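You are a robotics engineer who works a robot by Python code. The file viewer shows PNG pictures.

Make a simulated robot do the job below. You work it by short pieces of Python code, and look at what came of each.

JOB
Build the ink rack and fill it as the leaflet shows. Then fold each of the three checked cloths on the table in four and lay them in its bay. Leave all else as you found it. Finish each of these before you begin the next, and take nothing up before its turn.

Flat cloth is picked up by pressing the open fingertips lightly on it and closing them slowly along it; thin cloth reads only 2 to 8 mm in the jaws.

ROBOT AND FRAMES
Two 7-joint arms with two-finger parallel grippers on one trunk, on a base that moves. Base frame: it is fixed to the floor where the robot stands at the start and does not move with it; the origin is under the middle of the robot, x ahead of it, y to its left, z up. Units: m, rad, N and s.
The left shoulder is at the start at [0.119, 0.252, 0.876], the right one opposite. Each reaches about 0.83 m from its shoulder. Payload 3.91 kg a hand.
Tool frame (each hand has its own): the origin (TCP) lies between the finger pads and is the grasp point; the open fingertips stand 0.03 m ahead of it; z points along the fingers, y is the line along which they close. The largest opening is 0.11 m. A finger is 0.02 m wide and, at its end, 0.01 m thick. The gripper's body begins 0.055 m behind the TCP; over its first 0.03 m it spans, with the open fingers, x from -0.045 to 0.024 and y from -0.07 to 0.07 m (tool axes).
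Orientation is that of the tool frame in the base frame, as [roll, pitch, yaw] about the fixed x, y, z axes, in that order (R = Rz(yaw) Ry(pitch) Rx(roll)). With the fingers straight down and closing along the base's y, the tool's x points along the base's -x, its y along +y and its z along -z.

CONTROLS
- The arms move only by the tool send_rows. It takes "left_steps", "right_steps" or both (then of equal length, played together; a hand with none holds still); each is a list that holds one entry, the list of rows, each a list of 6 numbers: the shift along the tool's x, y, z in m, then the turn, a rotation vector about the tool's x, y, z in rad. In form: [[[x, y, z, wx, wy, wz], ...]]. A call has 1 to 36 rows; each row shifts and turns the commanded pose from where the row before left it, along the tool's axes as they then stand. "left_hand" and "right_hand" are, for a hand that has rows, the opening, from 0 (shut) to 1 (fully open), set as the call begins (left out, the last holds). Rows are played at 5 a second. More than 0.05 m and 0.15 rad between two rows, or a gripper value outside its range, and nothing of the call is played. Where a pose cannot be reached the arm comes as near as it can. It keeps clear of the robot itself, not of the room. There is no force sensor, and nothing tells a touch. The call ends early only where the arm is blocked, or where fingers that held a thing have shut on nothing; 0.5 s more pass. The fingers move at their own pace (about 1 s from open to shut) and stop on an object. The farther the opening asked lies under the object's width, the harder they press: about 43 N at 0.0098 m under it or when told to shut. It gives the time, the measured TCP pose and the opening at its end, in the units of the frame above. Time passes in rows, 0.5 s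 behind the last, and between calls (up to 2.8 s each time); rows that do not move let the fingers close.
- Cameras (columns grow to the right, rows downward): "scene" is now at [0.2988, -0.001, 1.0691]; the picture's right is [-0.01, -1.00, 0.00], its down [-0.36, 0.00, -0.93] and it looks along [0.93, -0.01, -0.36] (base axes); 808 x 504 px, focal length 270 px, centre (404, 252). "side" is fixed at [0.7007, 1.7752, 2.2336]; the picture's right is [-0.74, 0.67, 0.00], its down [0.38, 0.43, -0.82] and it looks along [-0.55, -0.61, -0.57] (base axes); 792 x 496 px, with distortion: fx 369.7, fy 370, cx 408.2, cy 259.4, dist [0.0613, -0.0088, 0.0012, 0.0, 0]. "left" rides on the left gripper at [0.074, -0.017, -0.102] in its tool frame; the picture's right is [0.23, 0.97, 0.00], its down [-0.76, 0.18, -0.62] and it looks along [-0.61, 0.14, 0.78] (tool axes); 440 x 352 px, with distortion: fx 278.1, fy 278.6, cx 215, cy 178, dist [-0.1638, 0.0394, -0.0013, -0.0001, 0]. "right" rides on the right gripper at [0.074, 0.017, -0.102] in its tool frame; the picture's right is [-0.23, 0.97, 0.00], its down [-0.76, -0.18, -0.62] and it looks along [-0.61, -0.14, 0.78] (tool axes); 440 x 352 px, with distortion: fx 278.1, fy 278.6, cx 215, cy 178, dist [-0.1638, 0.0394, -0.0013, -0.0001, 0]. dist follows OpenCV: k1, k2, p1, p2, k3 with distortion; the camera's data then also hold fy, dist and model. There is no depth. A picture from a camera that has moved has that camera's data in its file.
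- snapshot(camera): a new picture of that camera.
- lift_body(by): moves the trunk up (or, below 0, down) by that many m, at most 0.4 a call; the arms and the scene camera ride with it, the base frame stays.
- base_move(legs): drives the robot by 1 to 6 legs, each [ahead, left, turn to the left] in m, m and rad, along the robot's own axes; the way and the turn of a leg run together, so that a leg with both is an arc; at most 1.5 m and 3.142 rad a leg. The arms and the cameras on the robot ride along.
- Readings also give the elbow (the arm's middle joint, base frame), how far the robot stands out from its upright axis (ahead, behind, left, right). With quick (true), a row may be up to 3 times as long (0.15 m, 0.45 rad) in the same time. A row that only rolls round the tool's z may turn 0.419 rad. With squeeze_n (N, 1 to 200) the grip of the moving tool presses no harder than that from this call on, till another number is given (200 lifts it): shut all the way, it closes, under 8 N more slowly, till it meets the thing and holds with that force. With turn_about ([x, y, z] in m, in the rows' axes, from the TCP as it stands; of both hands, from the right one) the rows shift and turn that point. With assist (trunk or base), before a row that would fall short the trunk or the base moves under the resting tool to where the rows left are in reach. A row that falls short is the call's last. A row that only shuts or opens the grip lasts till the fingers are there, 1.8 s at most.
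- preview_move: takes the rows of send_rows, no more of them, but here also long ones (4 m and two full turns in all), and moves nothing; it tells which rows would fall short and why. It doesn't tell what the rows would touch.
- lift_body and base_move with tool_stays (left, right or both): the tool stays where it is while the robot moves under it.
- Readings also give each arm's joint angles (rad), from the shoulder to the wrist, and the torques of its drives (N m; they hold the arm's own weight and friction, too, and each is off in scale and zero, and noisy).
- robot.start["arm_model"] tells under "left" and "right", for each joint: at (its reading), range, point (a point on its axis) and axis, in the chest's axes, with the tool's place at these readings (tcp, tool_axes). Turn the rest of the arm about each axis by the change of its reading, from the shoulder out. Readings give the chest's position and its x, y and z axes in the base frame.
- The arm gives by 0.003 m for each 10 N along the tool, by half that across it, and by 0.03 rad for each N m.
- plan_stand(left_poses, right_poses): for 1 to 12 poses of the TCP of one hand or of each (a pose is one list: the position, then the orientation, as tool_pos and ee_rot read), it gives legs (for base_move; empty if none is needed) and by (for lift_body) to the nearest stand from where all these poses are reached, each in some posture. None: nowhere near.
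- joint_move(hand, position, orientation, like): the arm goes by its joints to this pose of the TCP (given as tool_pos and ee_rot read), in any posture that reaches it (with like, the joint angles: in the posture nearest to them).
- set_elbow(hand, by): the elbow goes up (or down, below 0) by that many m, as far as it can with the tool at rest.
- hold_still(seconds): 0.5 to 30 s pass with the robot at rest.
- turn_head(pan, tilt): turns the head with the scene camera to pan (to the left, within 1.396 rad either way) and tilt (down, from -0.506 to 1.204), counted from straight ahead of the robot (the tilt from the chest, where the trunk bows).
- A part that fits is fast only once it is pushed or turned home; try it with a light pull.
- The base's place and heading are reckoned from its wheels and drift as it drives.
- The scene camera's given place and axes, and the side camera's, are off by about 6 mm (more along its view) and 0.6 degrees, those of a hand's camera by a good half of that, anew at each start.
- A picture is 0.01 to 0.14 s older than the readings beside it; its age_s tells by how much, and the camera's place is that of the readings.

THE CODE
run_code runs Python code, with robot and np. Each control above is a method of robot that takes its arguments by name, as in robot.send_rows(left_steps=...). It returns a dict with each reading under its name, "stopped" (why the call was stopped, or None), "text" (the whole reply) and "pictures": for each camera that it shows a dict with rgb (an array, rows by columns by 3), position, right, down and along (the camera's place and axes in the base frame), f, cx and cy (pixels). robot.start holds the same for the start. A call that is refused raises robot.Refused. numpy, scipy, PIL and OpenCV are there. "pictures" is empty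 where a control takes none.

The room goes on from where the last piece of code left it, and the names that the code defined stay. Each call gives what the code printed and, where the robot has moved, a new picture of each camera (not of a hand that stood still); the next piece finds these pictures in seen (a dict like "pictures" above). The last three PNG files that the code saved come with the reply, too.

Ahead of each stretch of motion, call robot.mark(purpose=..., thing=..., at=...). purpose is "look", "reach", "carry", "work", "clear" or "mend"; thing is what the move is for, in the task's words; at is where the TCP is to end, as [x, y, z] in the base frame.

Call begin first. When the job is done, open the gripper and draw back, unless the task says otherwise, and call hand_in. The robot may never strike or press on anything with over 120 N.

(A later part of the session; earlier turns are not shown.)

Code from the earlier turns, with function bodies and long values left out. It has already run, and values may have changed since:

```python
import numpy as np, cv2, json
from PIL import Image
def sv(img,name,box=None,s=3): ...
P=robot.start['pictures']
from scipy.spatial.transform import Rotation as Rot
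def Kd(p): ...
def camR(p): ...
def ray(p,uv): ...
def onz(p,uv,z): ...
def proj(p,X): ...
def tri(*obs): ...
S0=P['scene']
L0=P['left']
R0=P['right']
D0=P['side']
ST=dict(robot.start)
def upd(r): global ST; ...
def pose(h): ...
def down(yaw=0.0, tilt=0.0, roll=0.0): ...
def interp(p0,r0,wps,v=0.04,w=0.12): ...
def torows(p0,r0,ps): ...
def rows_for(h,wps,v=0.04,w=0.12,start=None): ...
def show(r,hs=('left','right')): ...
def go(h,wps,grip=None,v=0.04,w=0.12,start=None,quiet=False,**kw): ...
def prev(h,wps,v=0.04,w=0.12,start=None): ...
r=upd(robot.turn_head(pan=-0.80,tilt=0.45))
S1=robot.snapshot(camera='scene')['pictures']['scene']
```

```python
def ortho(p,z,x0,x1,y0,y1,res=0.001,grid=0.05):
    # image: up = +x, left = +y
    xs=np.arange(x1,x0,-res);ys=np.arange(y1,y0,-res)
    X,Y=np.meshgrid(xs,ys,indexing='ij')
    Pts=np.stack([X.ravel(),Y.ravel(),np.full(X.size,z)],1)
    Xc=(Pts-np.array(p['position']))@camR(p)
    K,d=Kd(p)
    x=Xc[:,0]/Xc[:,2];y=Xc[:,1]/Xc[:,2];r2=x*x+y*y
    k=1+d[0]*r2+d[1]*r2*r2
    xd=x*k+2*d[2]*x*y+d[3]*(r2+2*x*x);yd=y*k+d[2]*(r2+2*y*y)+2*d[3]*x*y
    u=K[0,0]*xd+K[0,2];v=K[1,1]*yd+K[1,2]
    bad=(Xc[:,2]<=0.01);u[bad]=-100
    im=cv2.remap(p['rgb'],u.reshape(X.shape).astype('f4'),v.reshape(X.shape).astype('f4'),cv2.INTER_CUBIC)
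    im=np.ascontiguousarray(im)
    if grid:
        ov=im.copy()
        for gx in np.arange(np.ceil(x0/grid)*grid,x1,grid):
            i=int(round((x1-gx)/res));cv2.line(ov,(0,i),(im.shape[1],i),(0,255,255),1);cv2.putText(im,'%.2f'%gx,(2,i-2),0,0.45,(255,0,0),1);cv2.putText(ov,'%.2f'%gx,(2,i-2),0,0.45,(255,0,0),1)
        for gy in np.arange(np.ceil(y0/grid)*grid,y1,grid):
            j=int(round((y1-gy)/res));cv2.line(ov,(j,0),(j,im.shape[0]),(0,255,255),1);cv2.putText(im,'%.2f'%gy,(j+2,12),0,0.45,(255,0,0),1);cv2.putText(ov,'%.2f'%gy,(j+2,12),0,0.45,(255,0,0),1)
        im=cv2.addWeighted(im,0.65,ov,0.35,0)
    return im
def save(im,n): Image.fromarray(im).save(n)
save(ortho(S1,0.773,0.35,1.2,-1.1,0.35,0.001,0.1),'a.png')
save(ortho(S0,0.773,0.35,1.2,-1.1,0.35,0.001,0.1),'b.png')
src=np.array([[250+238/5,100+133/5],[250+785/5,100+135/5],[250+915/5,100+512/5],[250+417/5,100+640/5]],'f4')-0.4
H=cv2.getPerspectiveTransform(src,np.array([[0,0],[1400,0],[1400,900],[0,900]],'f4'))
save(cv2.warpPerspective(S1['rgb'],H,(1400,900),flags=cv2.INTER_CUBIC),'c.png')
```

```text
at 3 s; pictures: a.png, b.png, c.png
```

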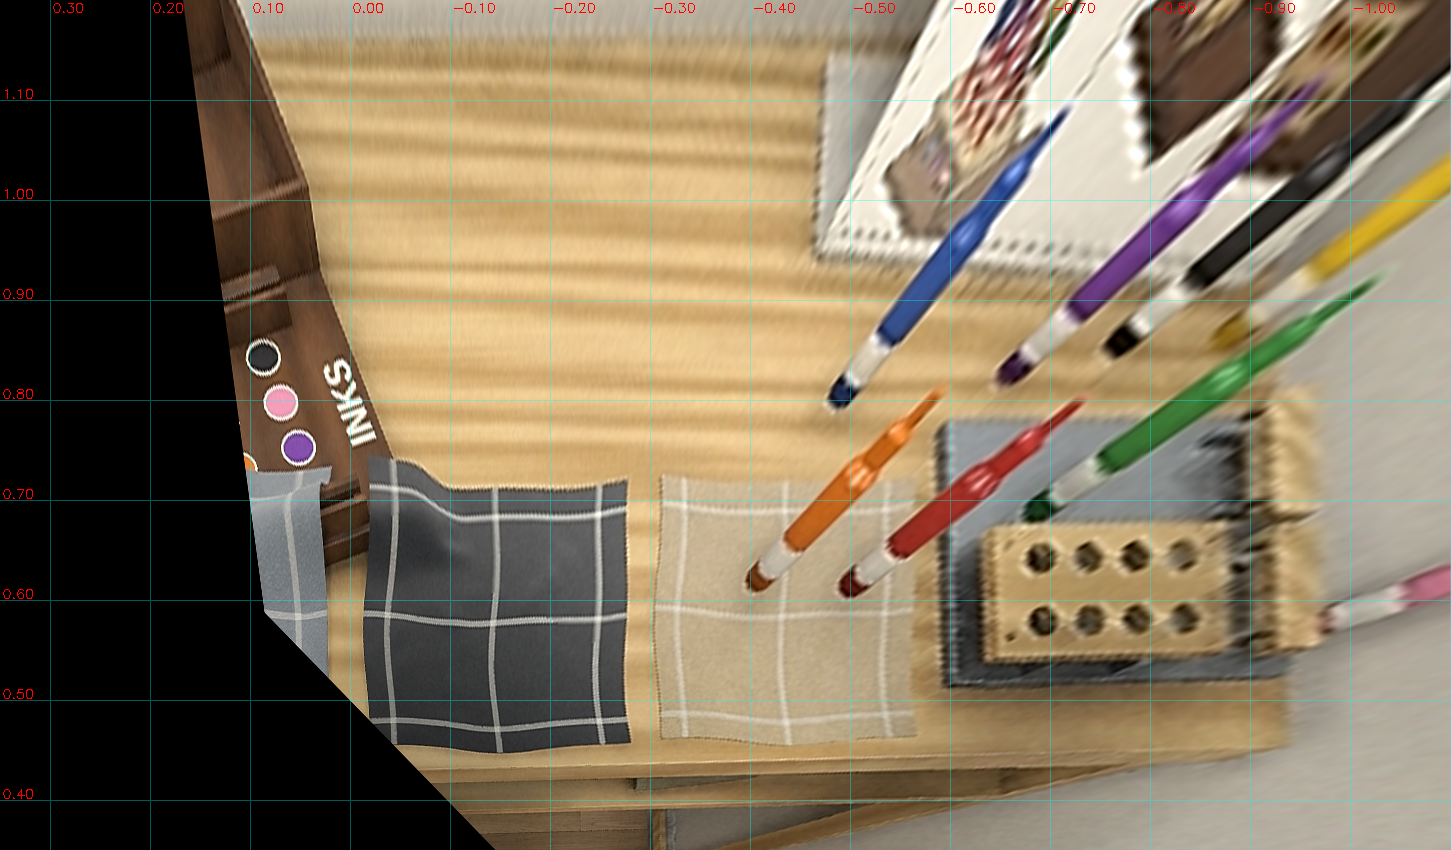

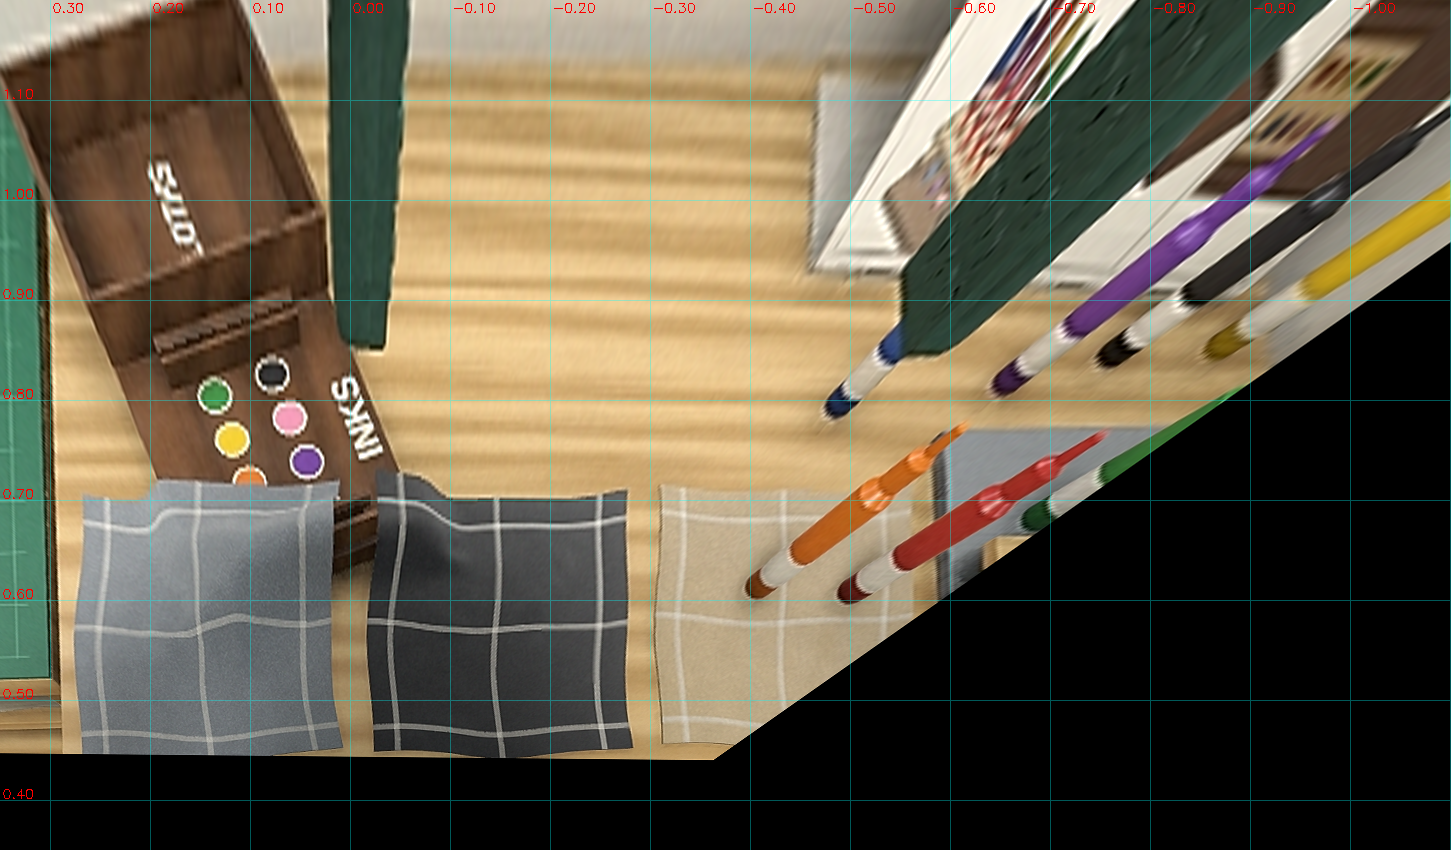

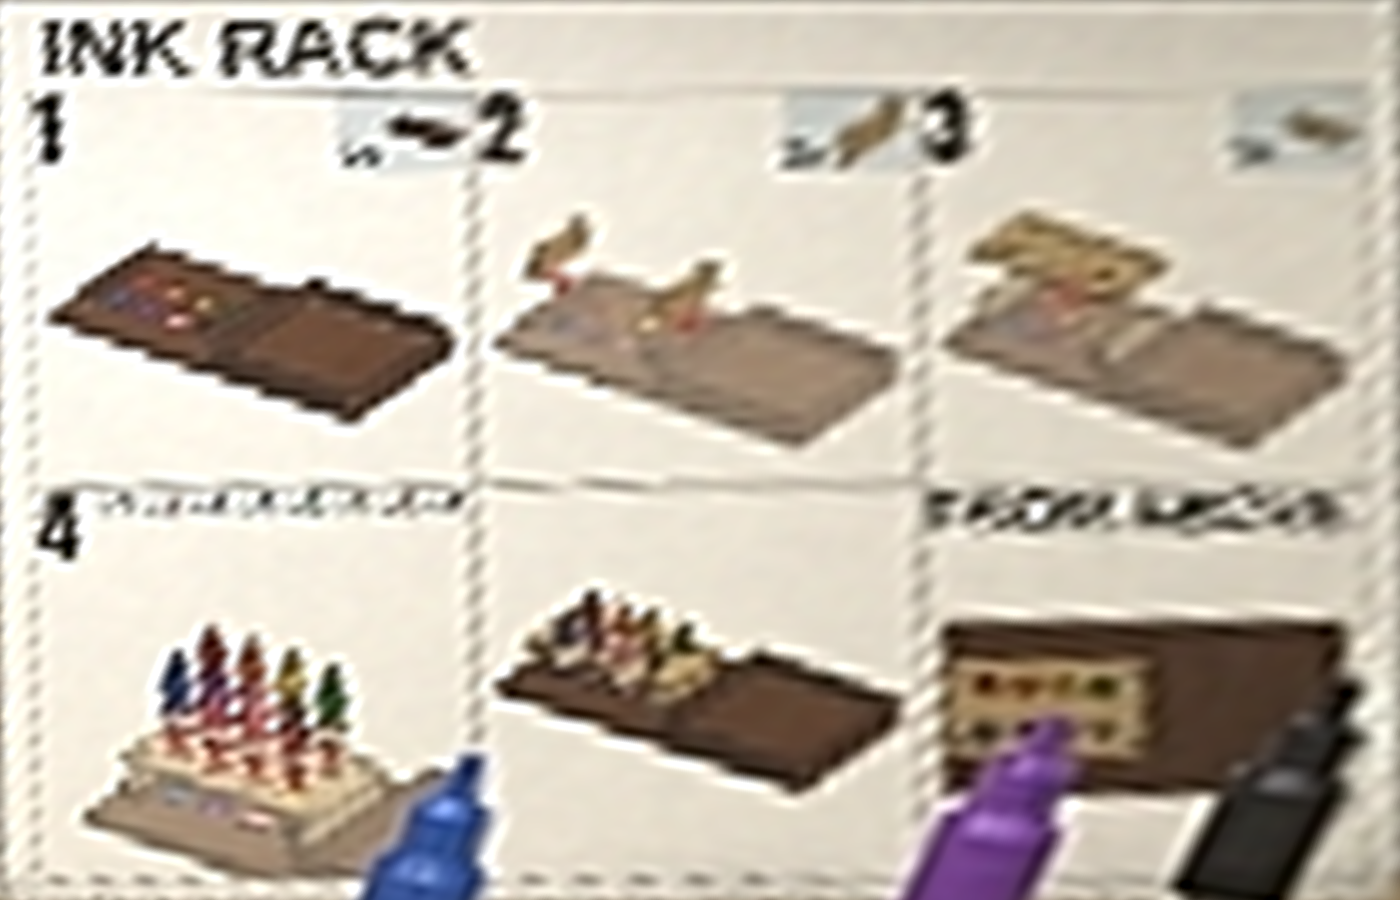

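```python
for uv in [(520,409),(600,450),(664,504)]: print('floor/wall',onz(S1,uv,0.0))
print('table corners',onz(S1,(563,229),0.773),onz(S1,(305,213),0.773),onz(S1,(60,272),0.773))
# shelf
for uv in [(446,50),(380,64),(130,5),(250,0),(300,13)]:
    print('shelf',uv,onz(S1,uv,1.256))
for uv in [(250,27),(340,73),(200,72),(380,28)]:
    print('shelf0',uv,onz(S0,uv,1.256))
print(tri((S1,(724,232)),(D0,(213,222))))
def pl(p,r): return [float(a) for a in list(p)+list(r.as_euler('xyz'))]
r=robot.plan_stand(left_poses=[pl([0.83,0.12,0.82],down(0.35,0.2)),pl([0.83,-0.1,0.82],down(1.3,0.0))],right_poses=[pl([0.6,-0.87,0.81],down(0,0.0)),pl([0.72,-0.87,0.81],down(0,0.0)),pl([0.83,-0.25,0.85],down(0,0.4))])
print(r['text'])
r=robot.plan_stand(left_poses=[pl([0.90,0.0,0.82],down(0.0,0.0))])
print(r['text'])
r=robot.plan_stand(left_poses=[pl([1.0,0.0,0.82],down(0.0,0.0))])
print(r['text'])
sv(seen['side']['rgb'],'a.png',(180,170,380,400),5)
sv(S1['rgb'],'b.png',(420,180,560,270),9)
```

```text
floor/wall [ 0.4258 -0.9129  0.    ]
floor/wall [ 0.156  -0.9616  0.    ]
floor/wall [-0.0199 -0.9212  0.    ]
table corners [ 0.4528 -0.9344  0.773 ] [ 1.1442 -0.4778  0.773 ] [1.1357 0.082  0.773 ]
shelf (446, 50) [ 0.8827 -0.8864  1.256 ]
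shelf (380, 64) [ 1.1979 -0.8949  1.256 ]
shelf (130, 5) [ 1.0943 -0.1833  1.256 ]
shelf (250, 0) [ 0.9084 -0.3316  1.256 ]
shelf (300, 13) [ 0.9054 -0.4251  1.256 ]
shelf0 (250, 27) [0.8495 0.2473 1.256 ]
shelf0 (340, 73) [1.139  0.1605 1.256 ]
shelf0 (200, 72) [1.1326 0.5246 1.256 ]
shelf0 (380, 28) [0.8513 0.0335 1.256 ]
(array([ 0.1223, -1.1267,  0.8001]), [0.004767106347419277, 0.0047671063474191665])
legs: [[0.3, -0.225, 0.0]]
by: 0.1
legs: [[0.3, -0.225, 0.0]]
by: 0.1
legs: [[0.3, -0.15, 0.0], [0.0, 0.0, -0.524]]
by: 0.2
at 3 s; pictures: scene, side, a.png, b.png
```

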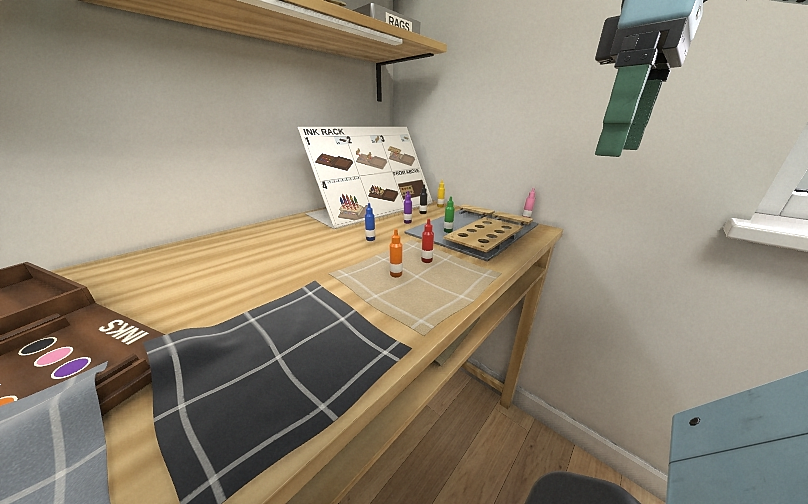

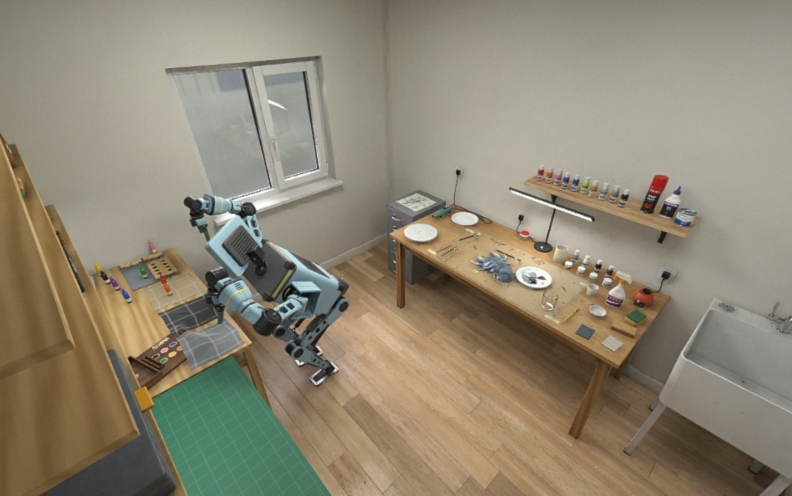

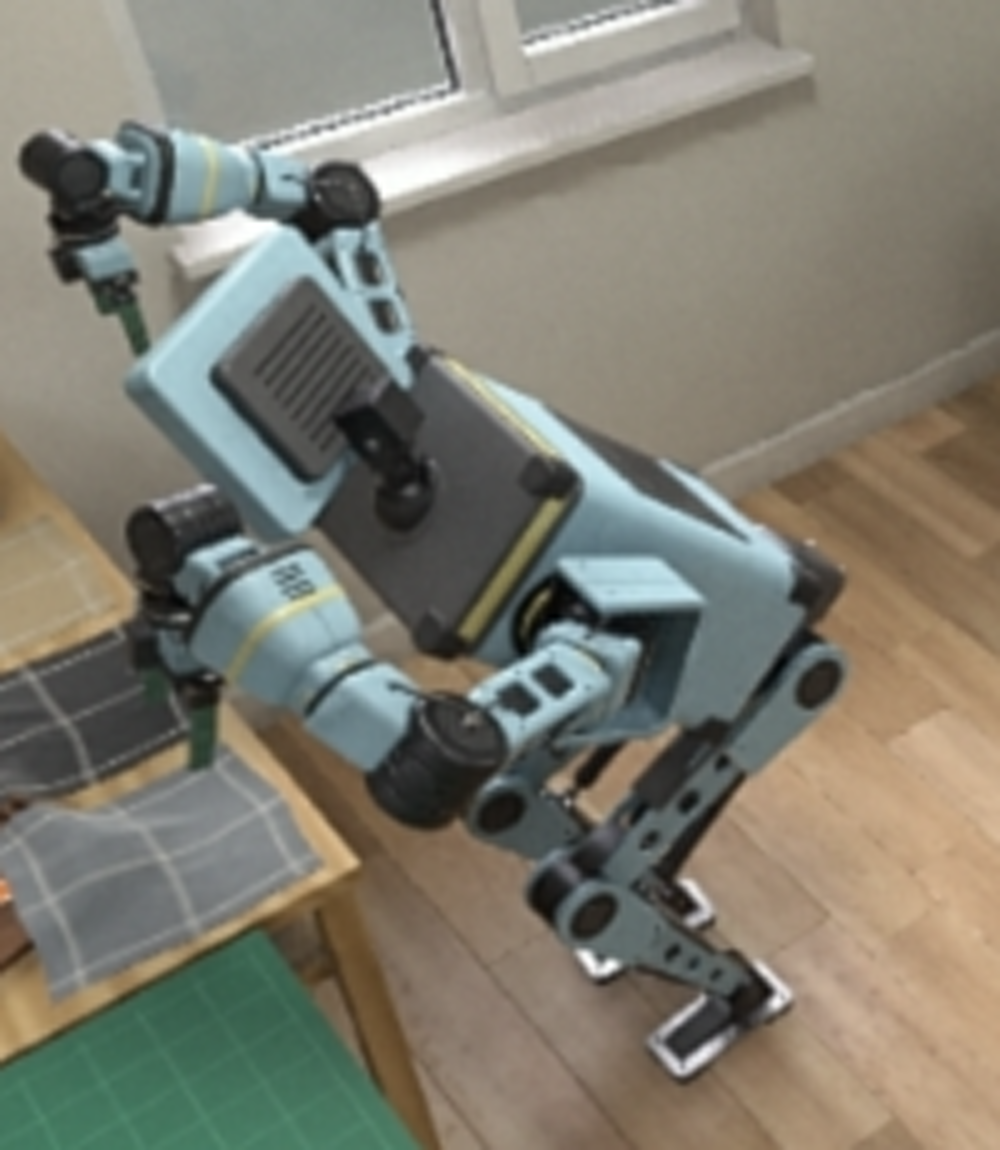

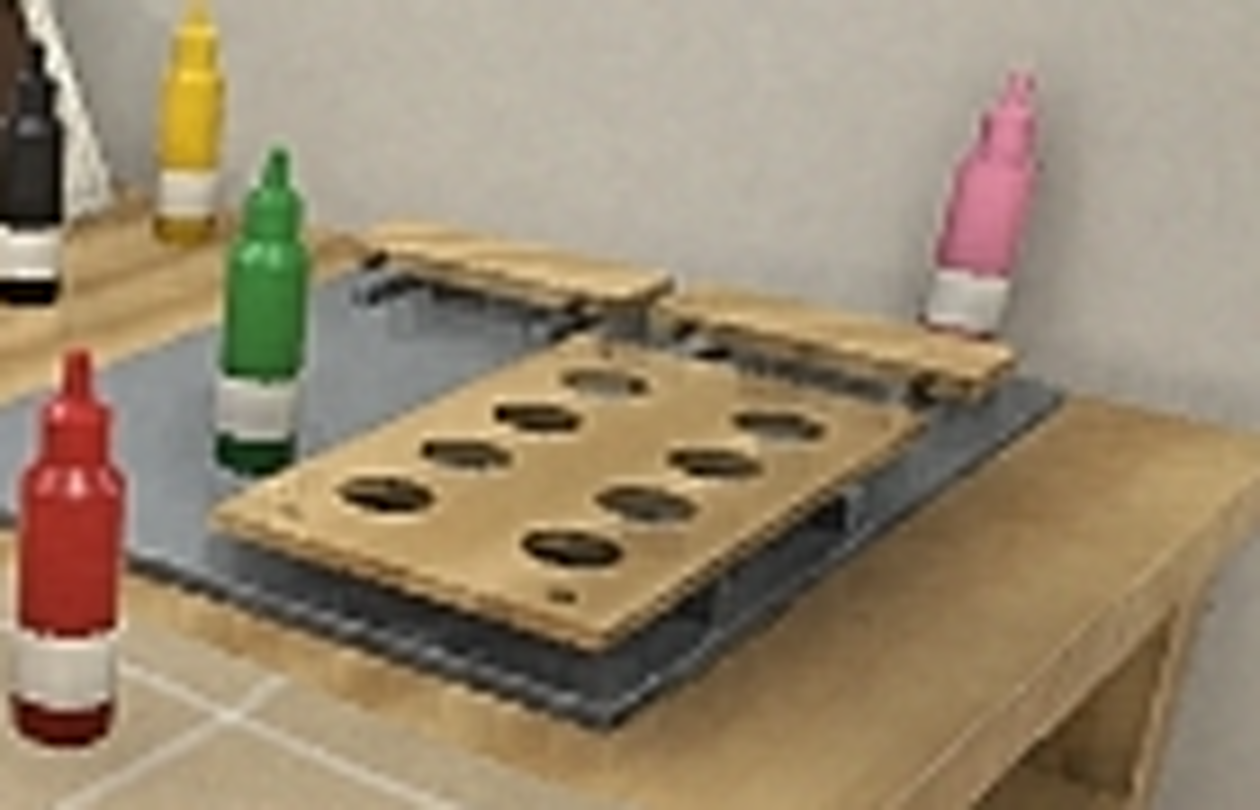

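```python
robot.mark(purpose='reach',thing='ink rack base',at=[0.73,-0.02,1.10])
r=upd(robot.lift_body(by=0.10)); print(r['text'])
r=upd(robot.base_move(legs=[[0.24,-0.22,0.0]])); print(r['text'])
S2=robot.snapshot(camera='scene')['pictures']['scene']
```

```text
time_s: 5.2
left_tool_pos: [0.5009, 0.2001, 1.0991]
left_ee_rot: [-3.14, 0.299, -3.14]
left_grip_width: 0.11
left_joint angles: [2.632, 0.66, -1.183, 1.712, -1.396, 2.011, -2.03]
left_joint torques: [16.3, -2.03, 7.9, -2.81, -0.15, -0.09, -0.07]
left_elbow: [0.342, 0.434, 1.1071]
right_tool_pos: [0.3231, -0.4755, 1.157]
right_ee_rot: [-3.138, 0.0, 3.138]
right_grip_width: 0.11
right_joint angles: [0.944, 2.26, 0.218, 1.614, 2.33, -2.011, 0.192]
right_joint torques: [4.64, 11.96, 6.04, -4.43, 0.03, -0.17, -0.07]
right_elbow: [0.0541, -0.5047, 1.198]
trunk travel left (down, up): [-0.241, 0.273]
robot x, y, heading: [-0.0003, -0.0015, 0.001]
stands out: [0.53, 0.32, 0.51, 0.58]
chest position: [0.0758, -0.0, 0.9944]
chest axes: [[0.8017, 0.0, -0.5977], [0.0, 1.0, 0.0], [0.5977, 0.0, 0.8017]]
head pan, tilt: [-0.799, 0.452]
time_s: 8.1
left_tool_pos: [0.7413, -0.0183, 1.1001]
left_ee_rot: [-3.139, 0.3, -3.137]
left_grip_width: 0.11
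left_joint angles: [2.634, 0.66, -1.182, 1.712, -1.395, 2.011, -2.03]
left_joint torques: [15.59, -1.54, 7.7, -2.75, -0.18, -0.14, 0.0]
left_elbow: [0.582, 0.215, 1.1081]
right_tool_pos: [0.5664, -0.6951, 1.1578]
right_ee_rot: [-3.138, 0.0, -3.14]
right_grip_width: 0.11
right_joint angles: [0.948, 2.26, 0.218, 1.614, 2.33, -2.012, 0.192]
right_joint torques: [3.92, 11.13, 5.77, -4.35, 0.06, -0.08, -0.01]
right_elbow: [0.2981, -0.7249, 1.1981]
trunk travel left (down, up): [-0.241, 0.273]
robot x, y, heading: [0.2391, -0.2232, 0.004]
stands out: [0.53, 0.32, 0.51, 0.58]
chest position: [0.3172, -0.2203, 0.9944]
chest axes: [[0.8018, 0.0036, -0.5976], [-0.0044, 1.0, 0.0001], [0.5976, 0.0025, 0.8018]]
head pan, tilt: [-0.799, 0.452]
at 8 s; pictures: scene, right, left, side
```

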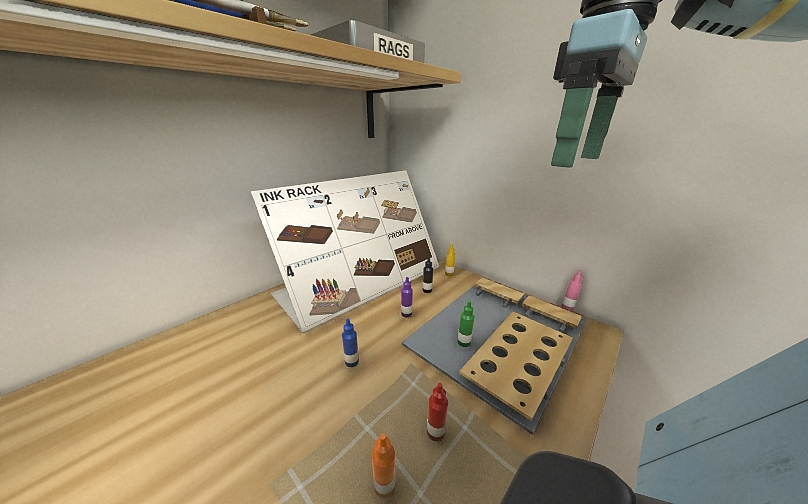

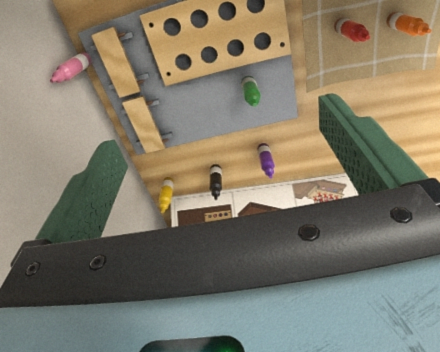

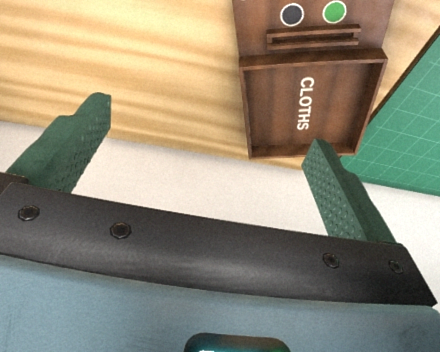

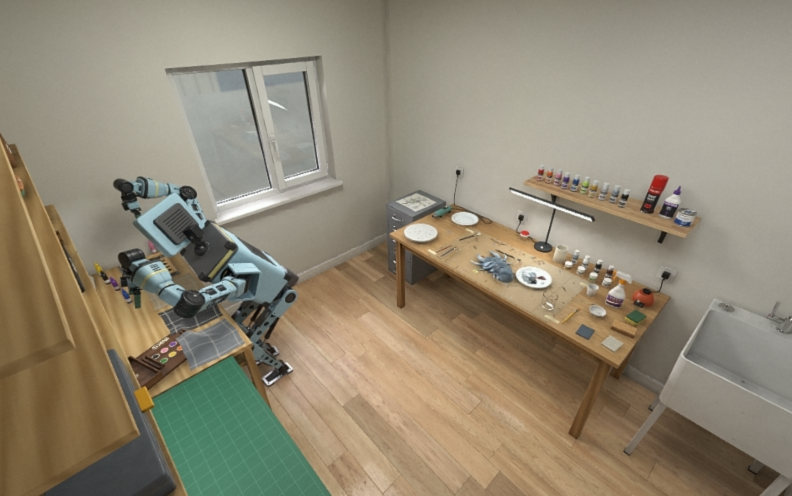

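```python
R2=seen['right'];L2=seen['left'];ST2=dict(ST)
def avg(cam,n=6):
    ps=[robot.snapshot(camera=cam)['pictures'][cam] for _ in range(n)]
    p=dict(ps[-1]);p['rgb']=np.mean([q['rgb'].astype(float) for q in ps],0).round().astype('u1')
    return p
S2=avg('scene');R2=avg('right');L2=avg('left')
print(S2['position'],S2['along'],R2['position'],L2['position'])
src=np.array([[251,192],[405.5,170],[440,263],[302,331]],'f4')
H=cv2.getPerspectiveTransform(src,np.array([[0,0],[1400,0],[1400,900],[0,900]],'f4'))
save(cv2.warpPerspective(S2['rgb'],H,(1400,900),flags=cv2.INTER_CUBIC),'a.png')
sv(S2['rgb'],'b.png',(440,255,620,440),7)
sv(R2['rgb'],'c.png',(40,0,300,230),5)
```

```text
[ 0.4721 -0.2895  1.1745] [ 0.6298 -0.6424 -0.4366] [ 0.4916 -0.6779  1.2594] [ 0.641  -0.0372  1.1755]
at 8 s; pictures: a.png, b.png, c.png
```

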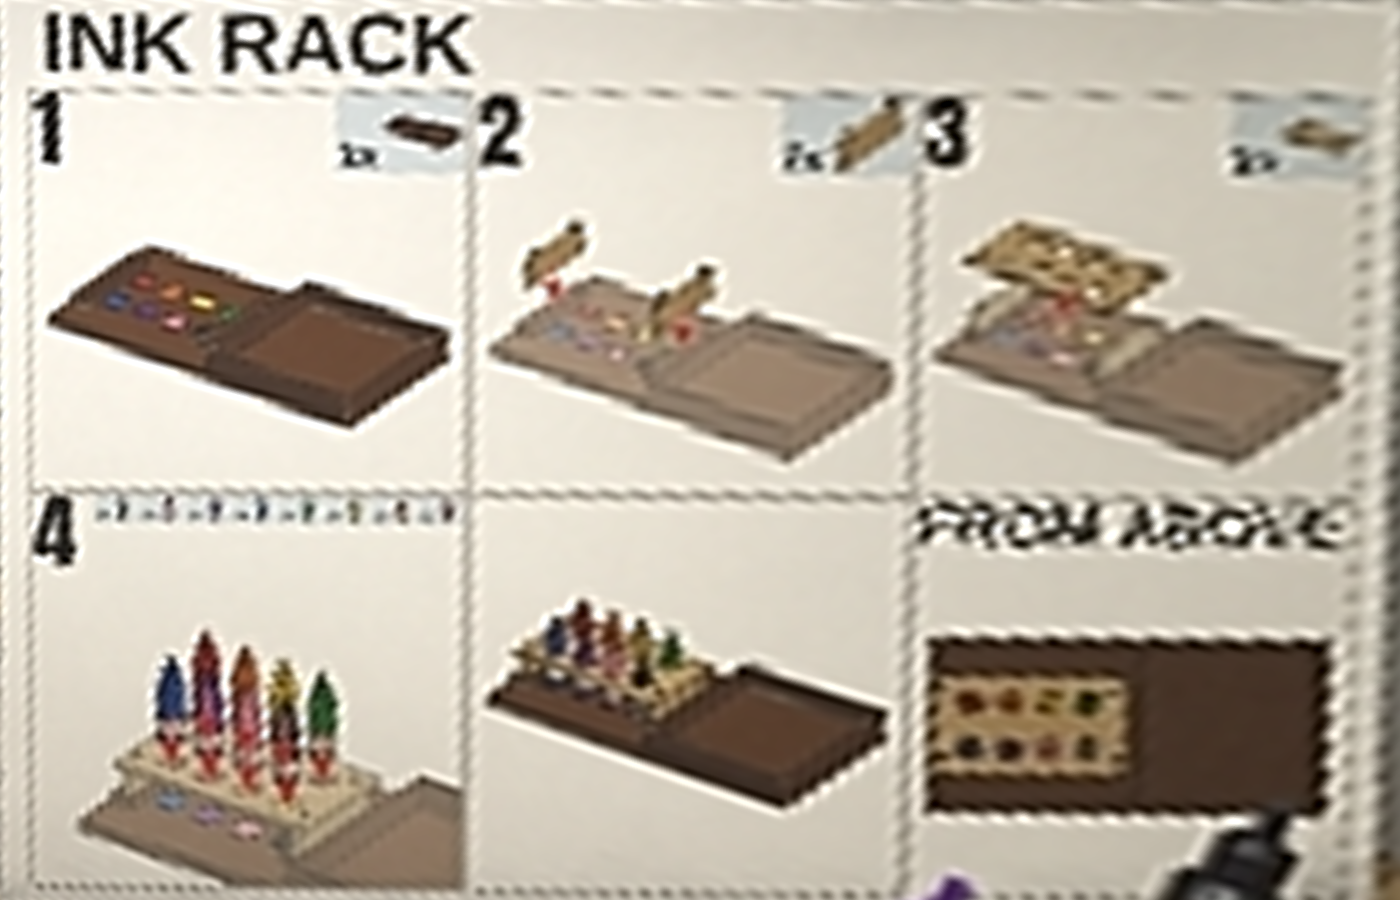

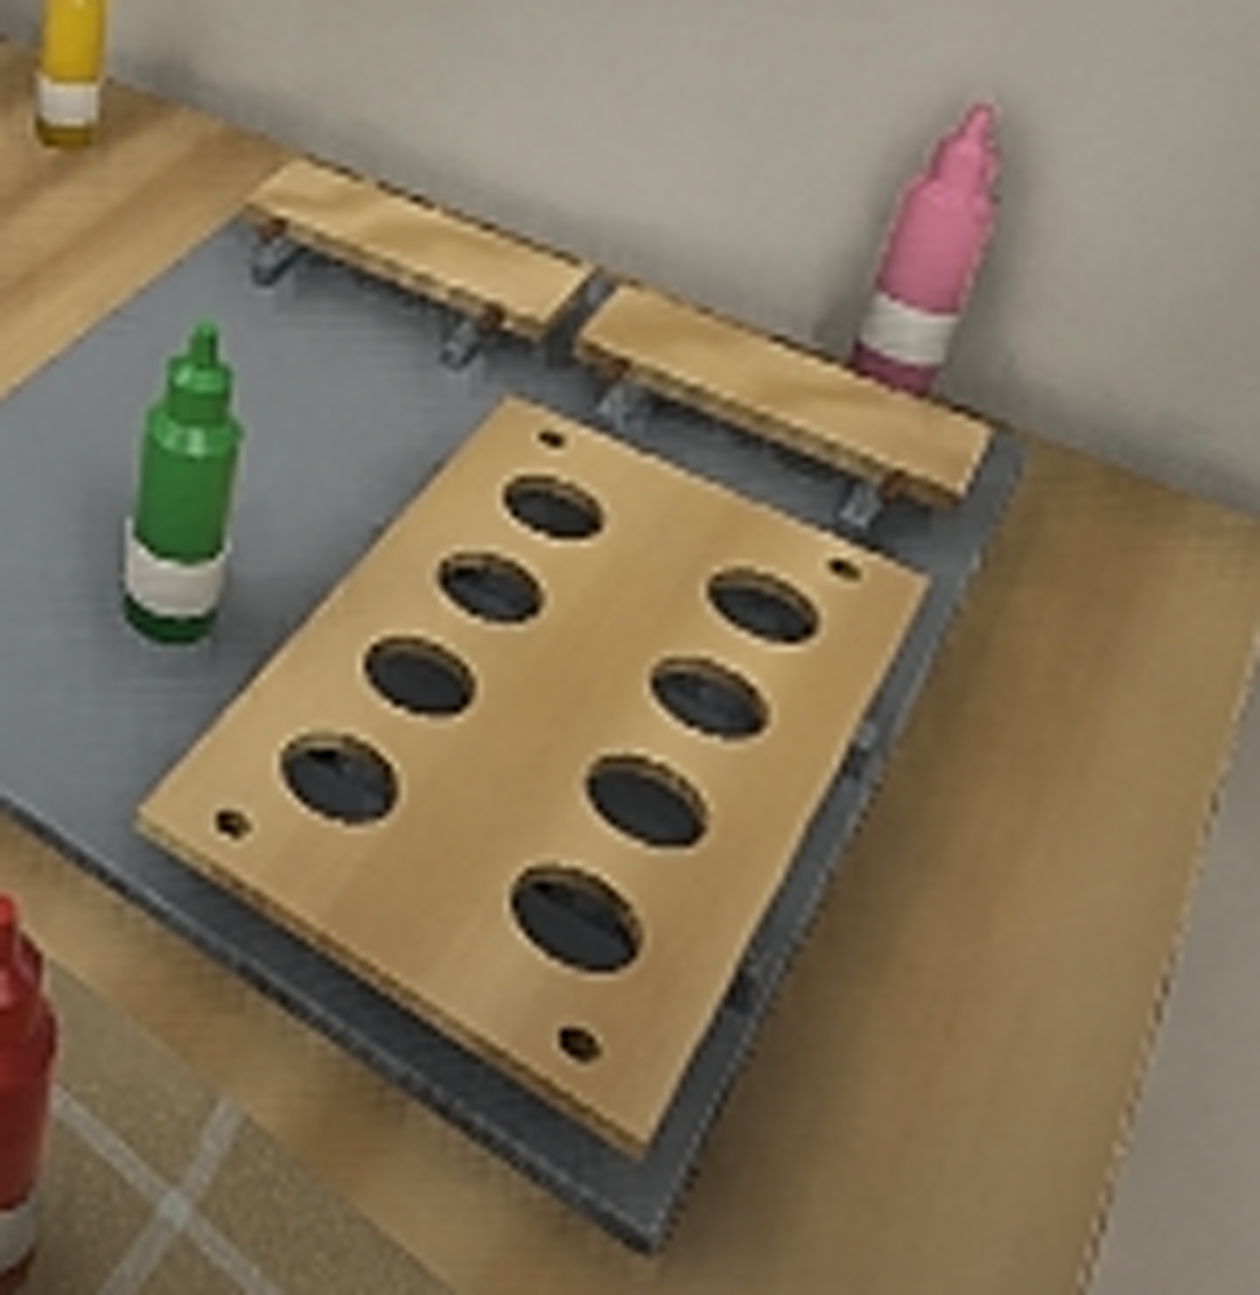

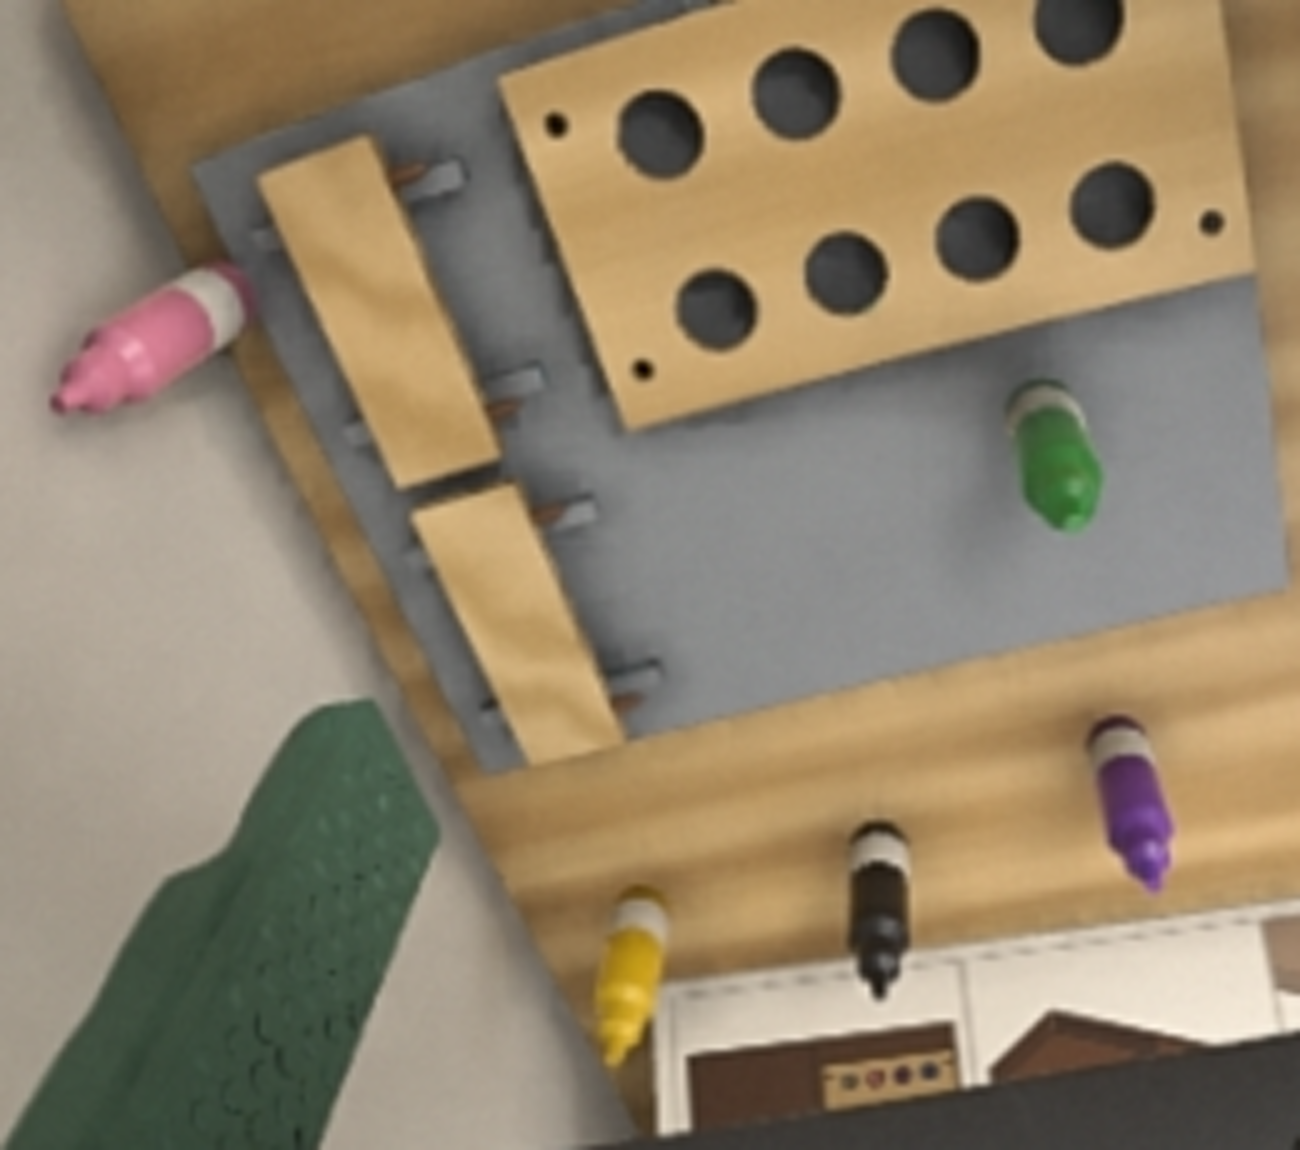

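```python
def U(box,s,x,y): return (box[0]+(x+0.5)/s-0.5,box[1]+(y+0.5)/s-0.5)
s2=lambda x,y:U((440,255),7,x,y)
r2=lambda x,y:U((40,0),5,x,y)
M={'A near-wall':((993,432),(257,177)),'A near-pin':((962,490),(370,137)),'A far-pin':((577,340),(499,457)),'A far-wall':((627,282),(399,488)),
'B near-pin':((541,330),(514,484)),'B near-wall':((595,268),(412,513)),'B far-wall':((301,157),(530,764)),'B far-pin':((243,201),(625,741)),
'T c1':((930,578),(498,77)),'T c2':((508,396),(628,432)),'T c3':((137,813),(1255,274)),
'T h1':((844,569),(556,125)),'T h2':((552,438),(643,370)),'T h3':((232,823),(1211,222)),
'H a':((763,606),(661,134)),'H b':((553,507),(717,309)),'H c':((339,778),(1112,205)),'H d':((646,801),(935,55)),
'pinktip':((983,106),(58,402)),'greentip':((206,325),(1072,523)),'mat':((1030,448),(192,166)),'mat2':((243,215),(483,773))}
for k,(a,b) in M.items():
    X,e=tri((S2,s2(*a)),(R2,r2(*b)));print(k,X,round(e[0]*1000,1), onz(R2,r2(*b),0.797))
```

```text
A near-wall [ 0.5235 -0.8914  0.7936] 0.2 [ 0.5231 -0.8899  0.797 ]
A near-pin [ 0.5224 -0.8488  0.7978] 0.0 [ 0.5225 -0.8491  0.797 ]
A far-pin [ 0.6352 -0.8491  0.7925] 0.6 [ 0.6332 -0.8474  0.797 ]
A far-wall [ 0.635  -0.8868  0.7972] 0.3 [ 0.6348 -0.8869  0.797 ]
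B near-pin [ 0.6466 -0.848   0.7911] 0.7 [ 0.644  -0.8459  0.797 ]
B near-wall [ 0.6453 -0.8856  0.7983] 0.8 [ 0.6449 -0.8862  0.797 ]
B far-wall [ 0.758  -0.8842  0.7959] 0.8 [ 0.7564 -0.8837  0.797 ]
B far-pin [ 0.7581 -0.8436  0.7941] 1.2 [ 0.755  -0.8425  0.797 ]
T c1 [ 0.5177 -0.8035  0.7971] 0.7 [ 0.5171 -0.8036  0.797 ]
T c2 [ 0.6372 -0.8009  0.7952] 0.7 [ 0.6359 -0.8005  0.797 ]
T c3 [ 0.6306 -0.5848  0.7955] 0.8 [ 0.6294 -0.5852  0.797 ]
T h1 [ 0.5359 -0.7909  0.7968] 0.7 [ 0.5352 -0.7909  0.797 ]
T h2 [ 0.6177 -0.7887  0.7967] 1.0 [ 0.6165 -0.7886  0.797 ]
T h3 [ 0.6117 -0.5974  0.7966] 1.4 [ 0.6101 -0.5977  0.797 ]
H a [ 0.547  -0.7602  0.7969] 0.8 [ 0.5462 -0.7602  0.797 ]
H b [ 0.6042 -0.7587  0.7968] 1.2 [ 0.6029 -0.7587  0.797 ]
H c [ 0.6003 -0.6278  0.796 ] 1.4 [ 0.5987 -0.628   0.797 ]
H d [ 0.5444 -0.6734  0.7964] 0.8 [ 0.5435 -0.6734  0.797 ]
pinktip [ 0.5586 -0.9425  0.8743] 1.1 [ 0.5706 -0.9956  0.797 ]
greentip [ 0.6683 -0.6607  0.8788] 1.9 [ 0.7038 -0.6574  0.797 ]
mat [ 0.5151 -0.9204  0.7749] 0.5 [ 0.5135 -0.9093  0.797 ]
mat2 [ 0.8058 -0.943   0.7181] 4.2 [ 0.7559 -0.9042  0.797 ]
at 8 s; pictures: none, as the robot has not moved
```

```python
robot.mark(purpose='look',thing='ink rack base',at=ST['left_tool_pos'])
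r=upd(robot.turn_head(pan=0.45,tilt=0.80))
S3=avg('scene');ST3=dict(ST)
print(S3['position'],S3['along'])
sv(S3['rgb'],'a.png',(200,80,560,380),4)
sv(L2['rgb'],'b.png',(210,0,420,180),6)
save(ortho(S3,0.79,0.5,1.15,-0.3,0.4,0.0005,0.05),'c.png')
```

```text
[ 0.4802 -0.183   1.1426] [ 0.6272  0.3054 -0.7165]
at 10 s; pictures: scene, side, a.png, b.png, c.png
```

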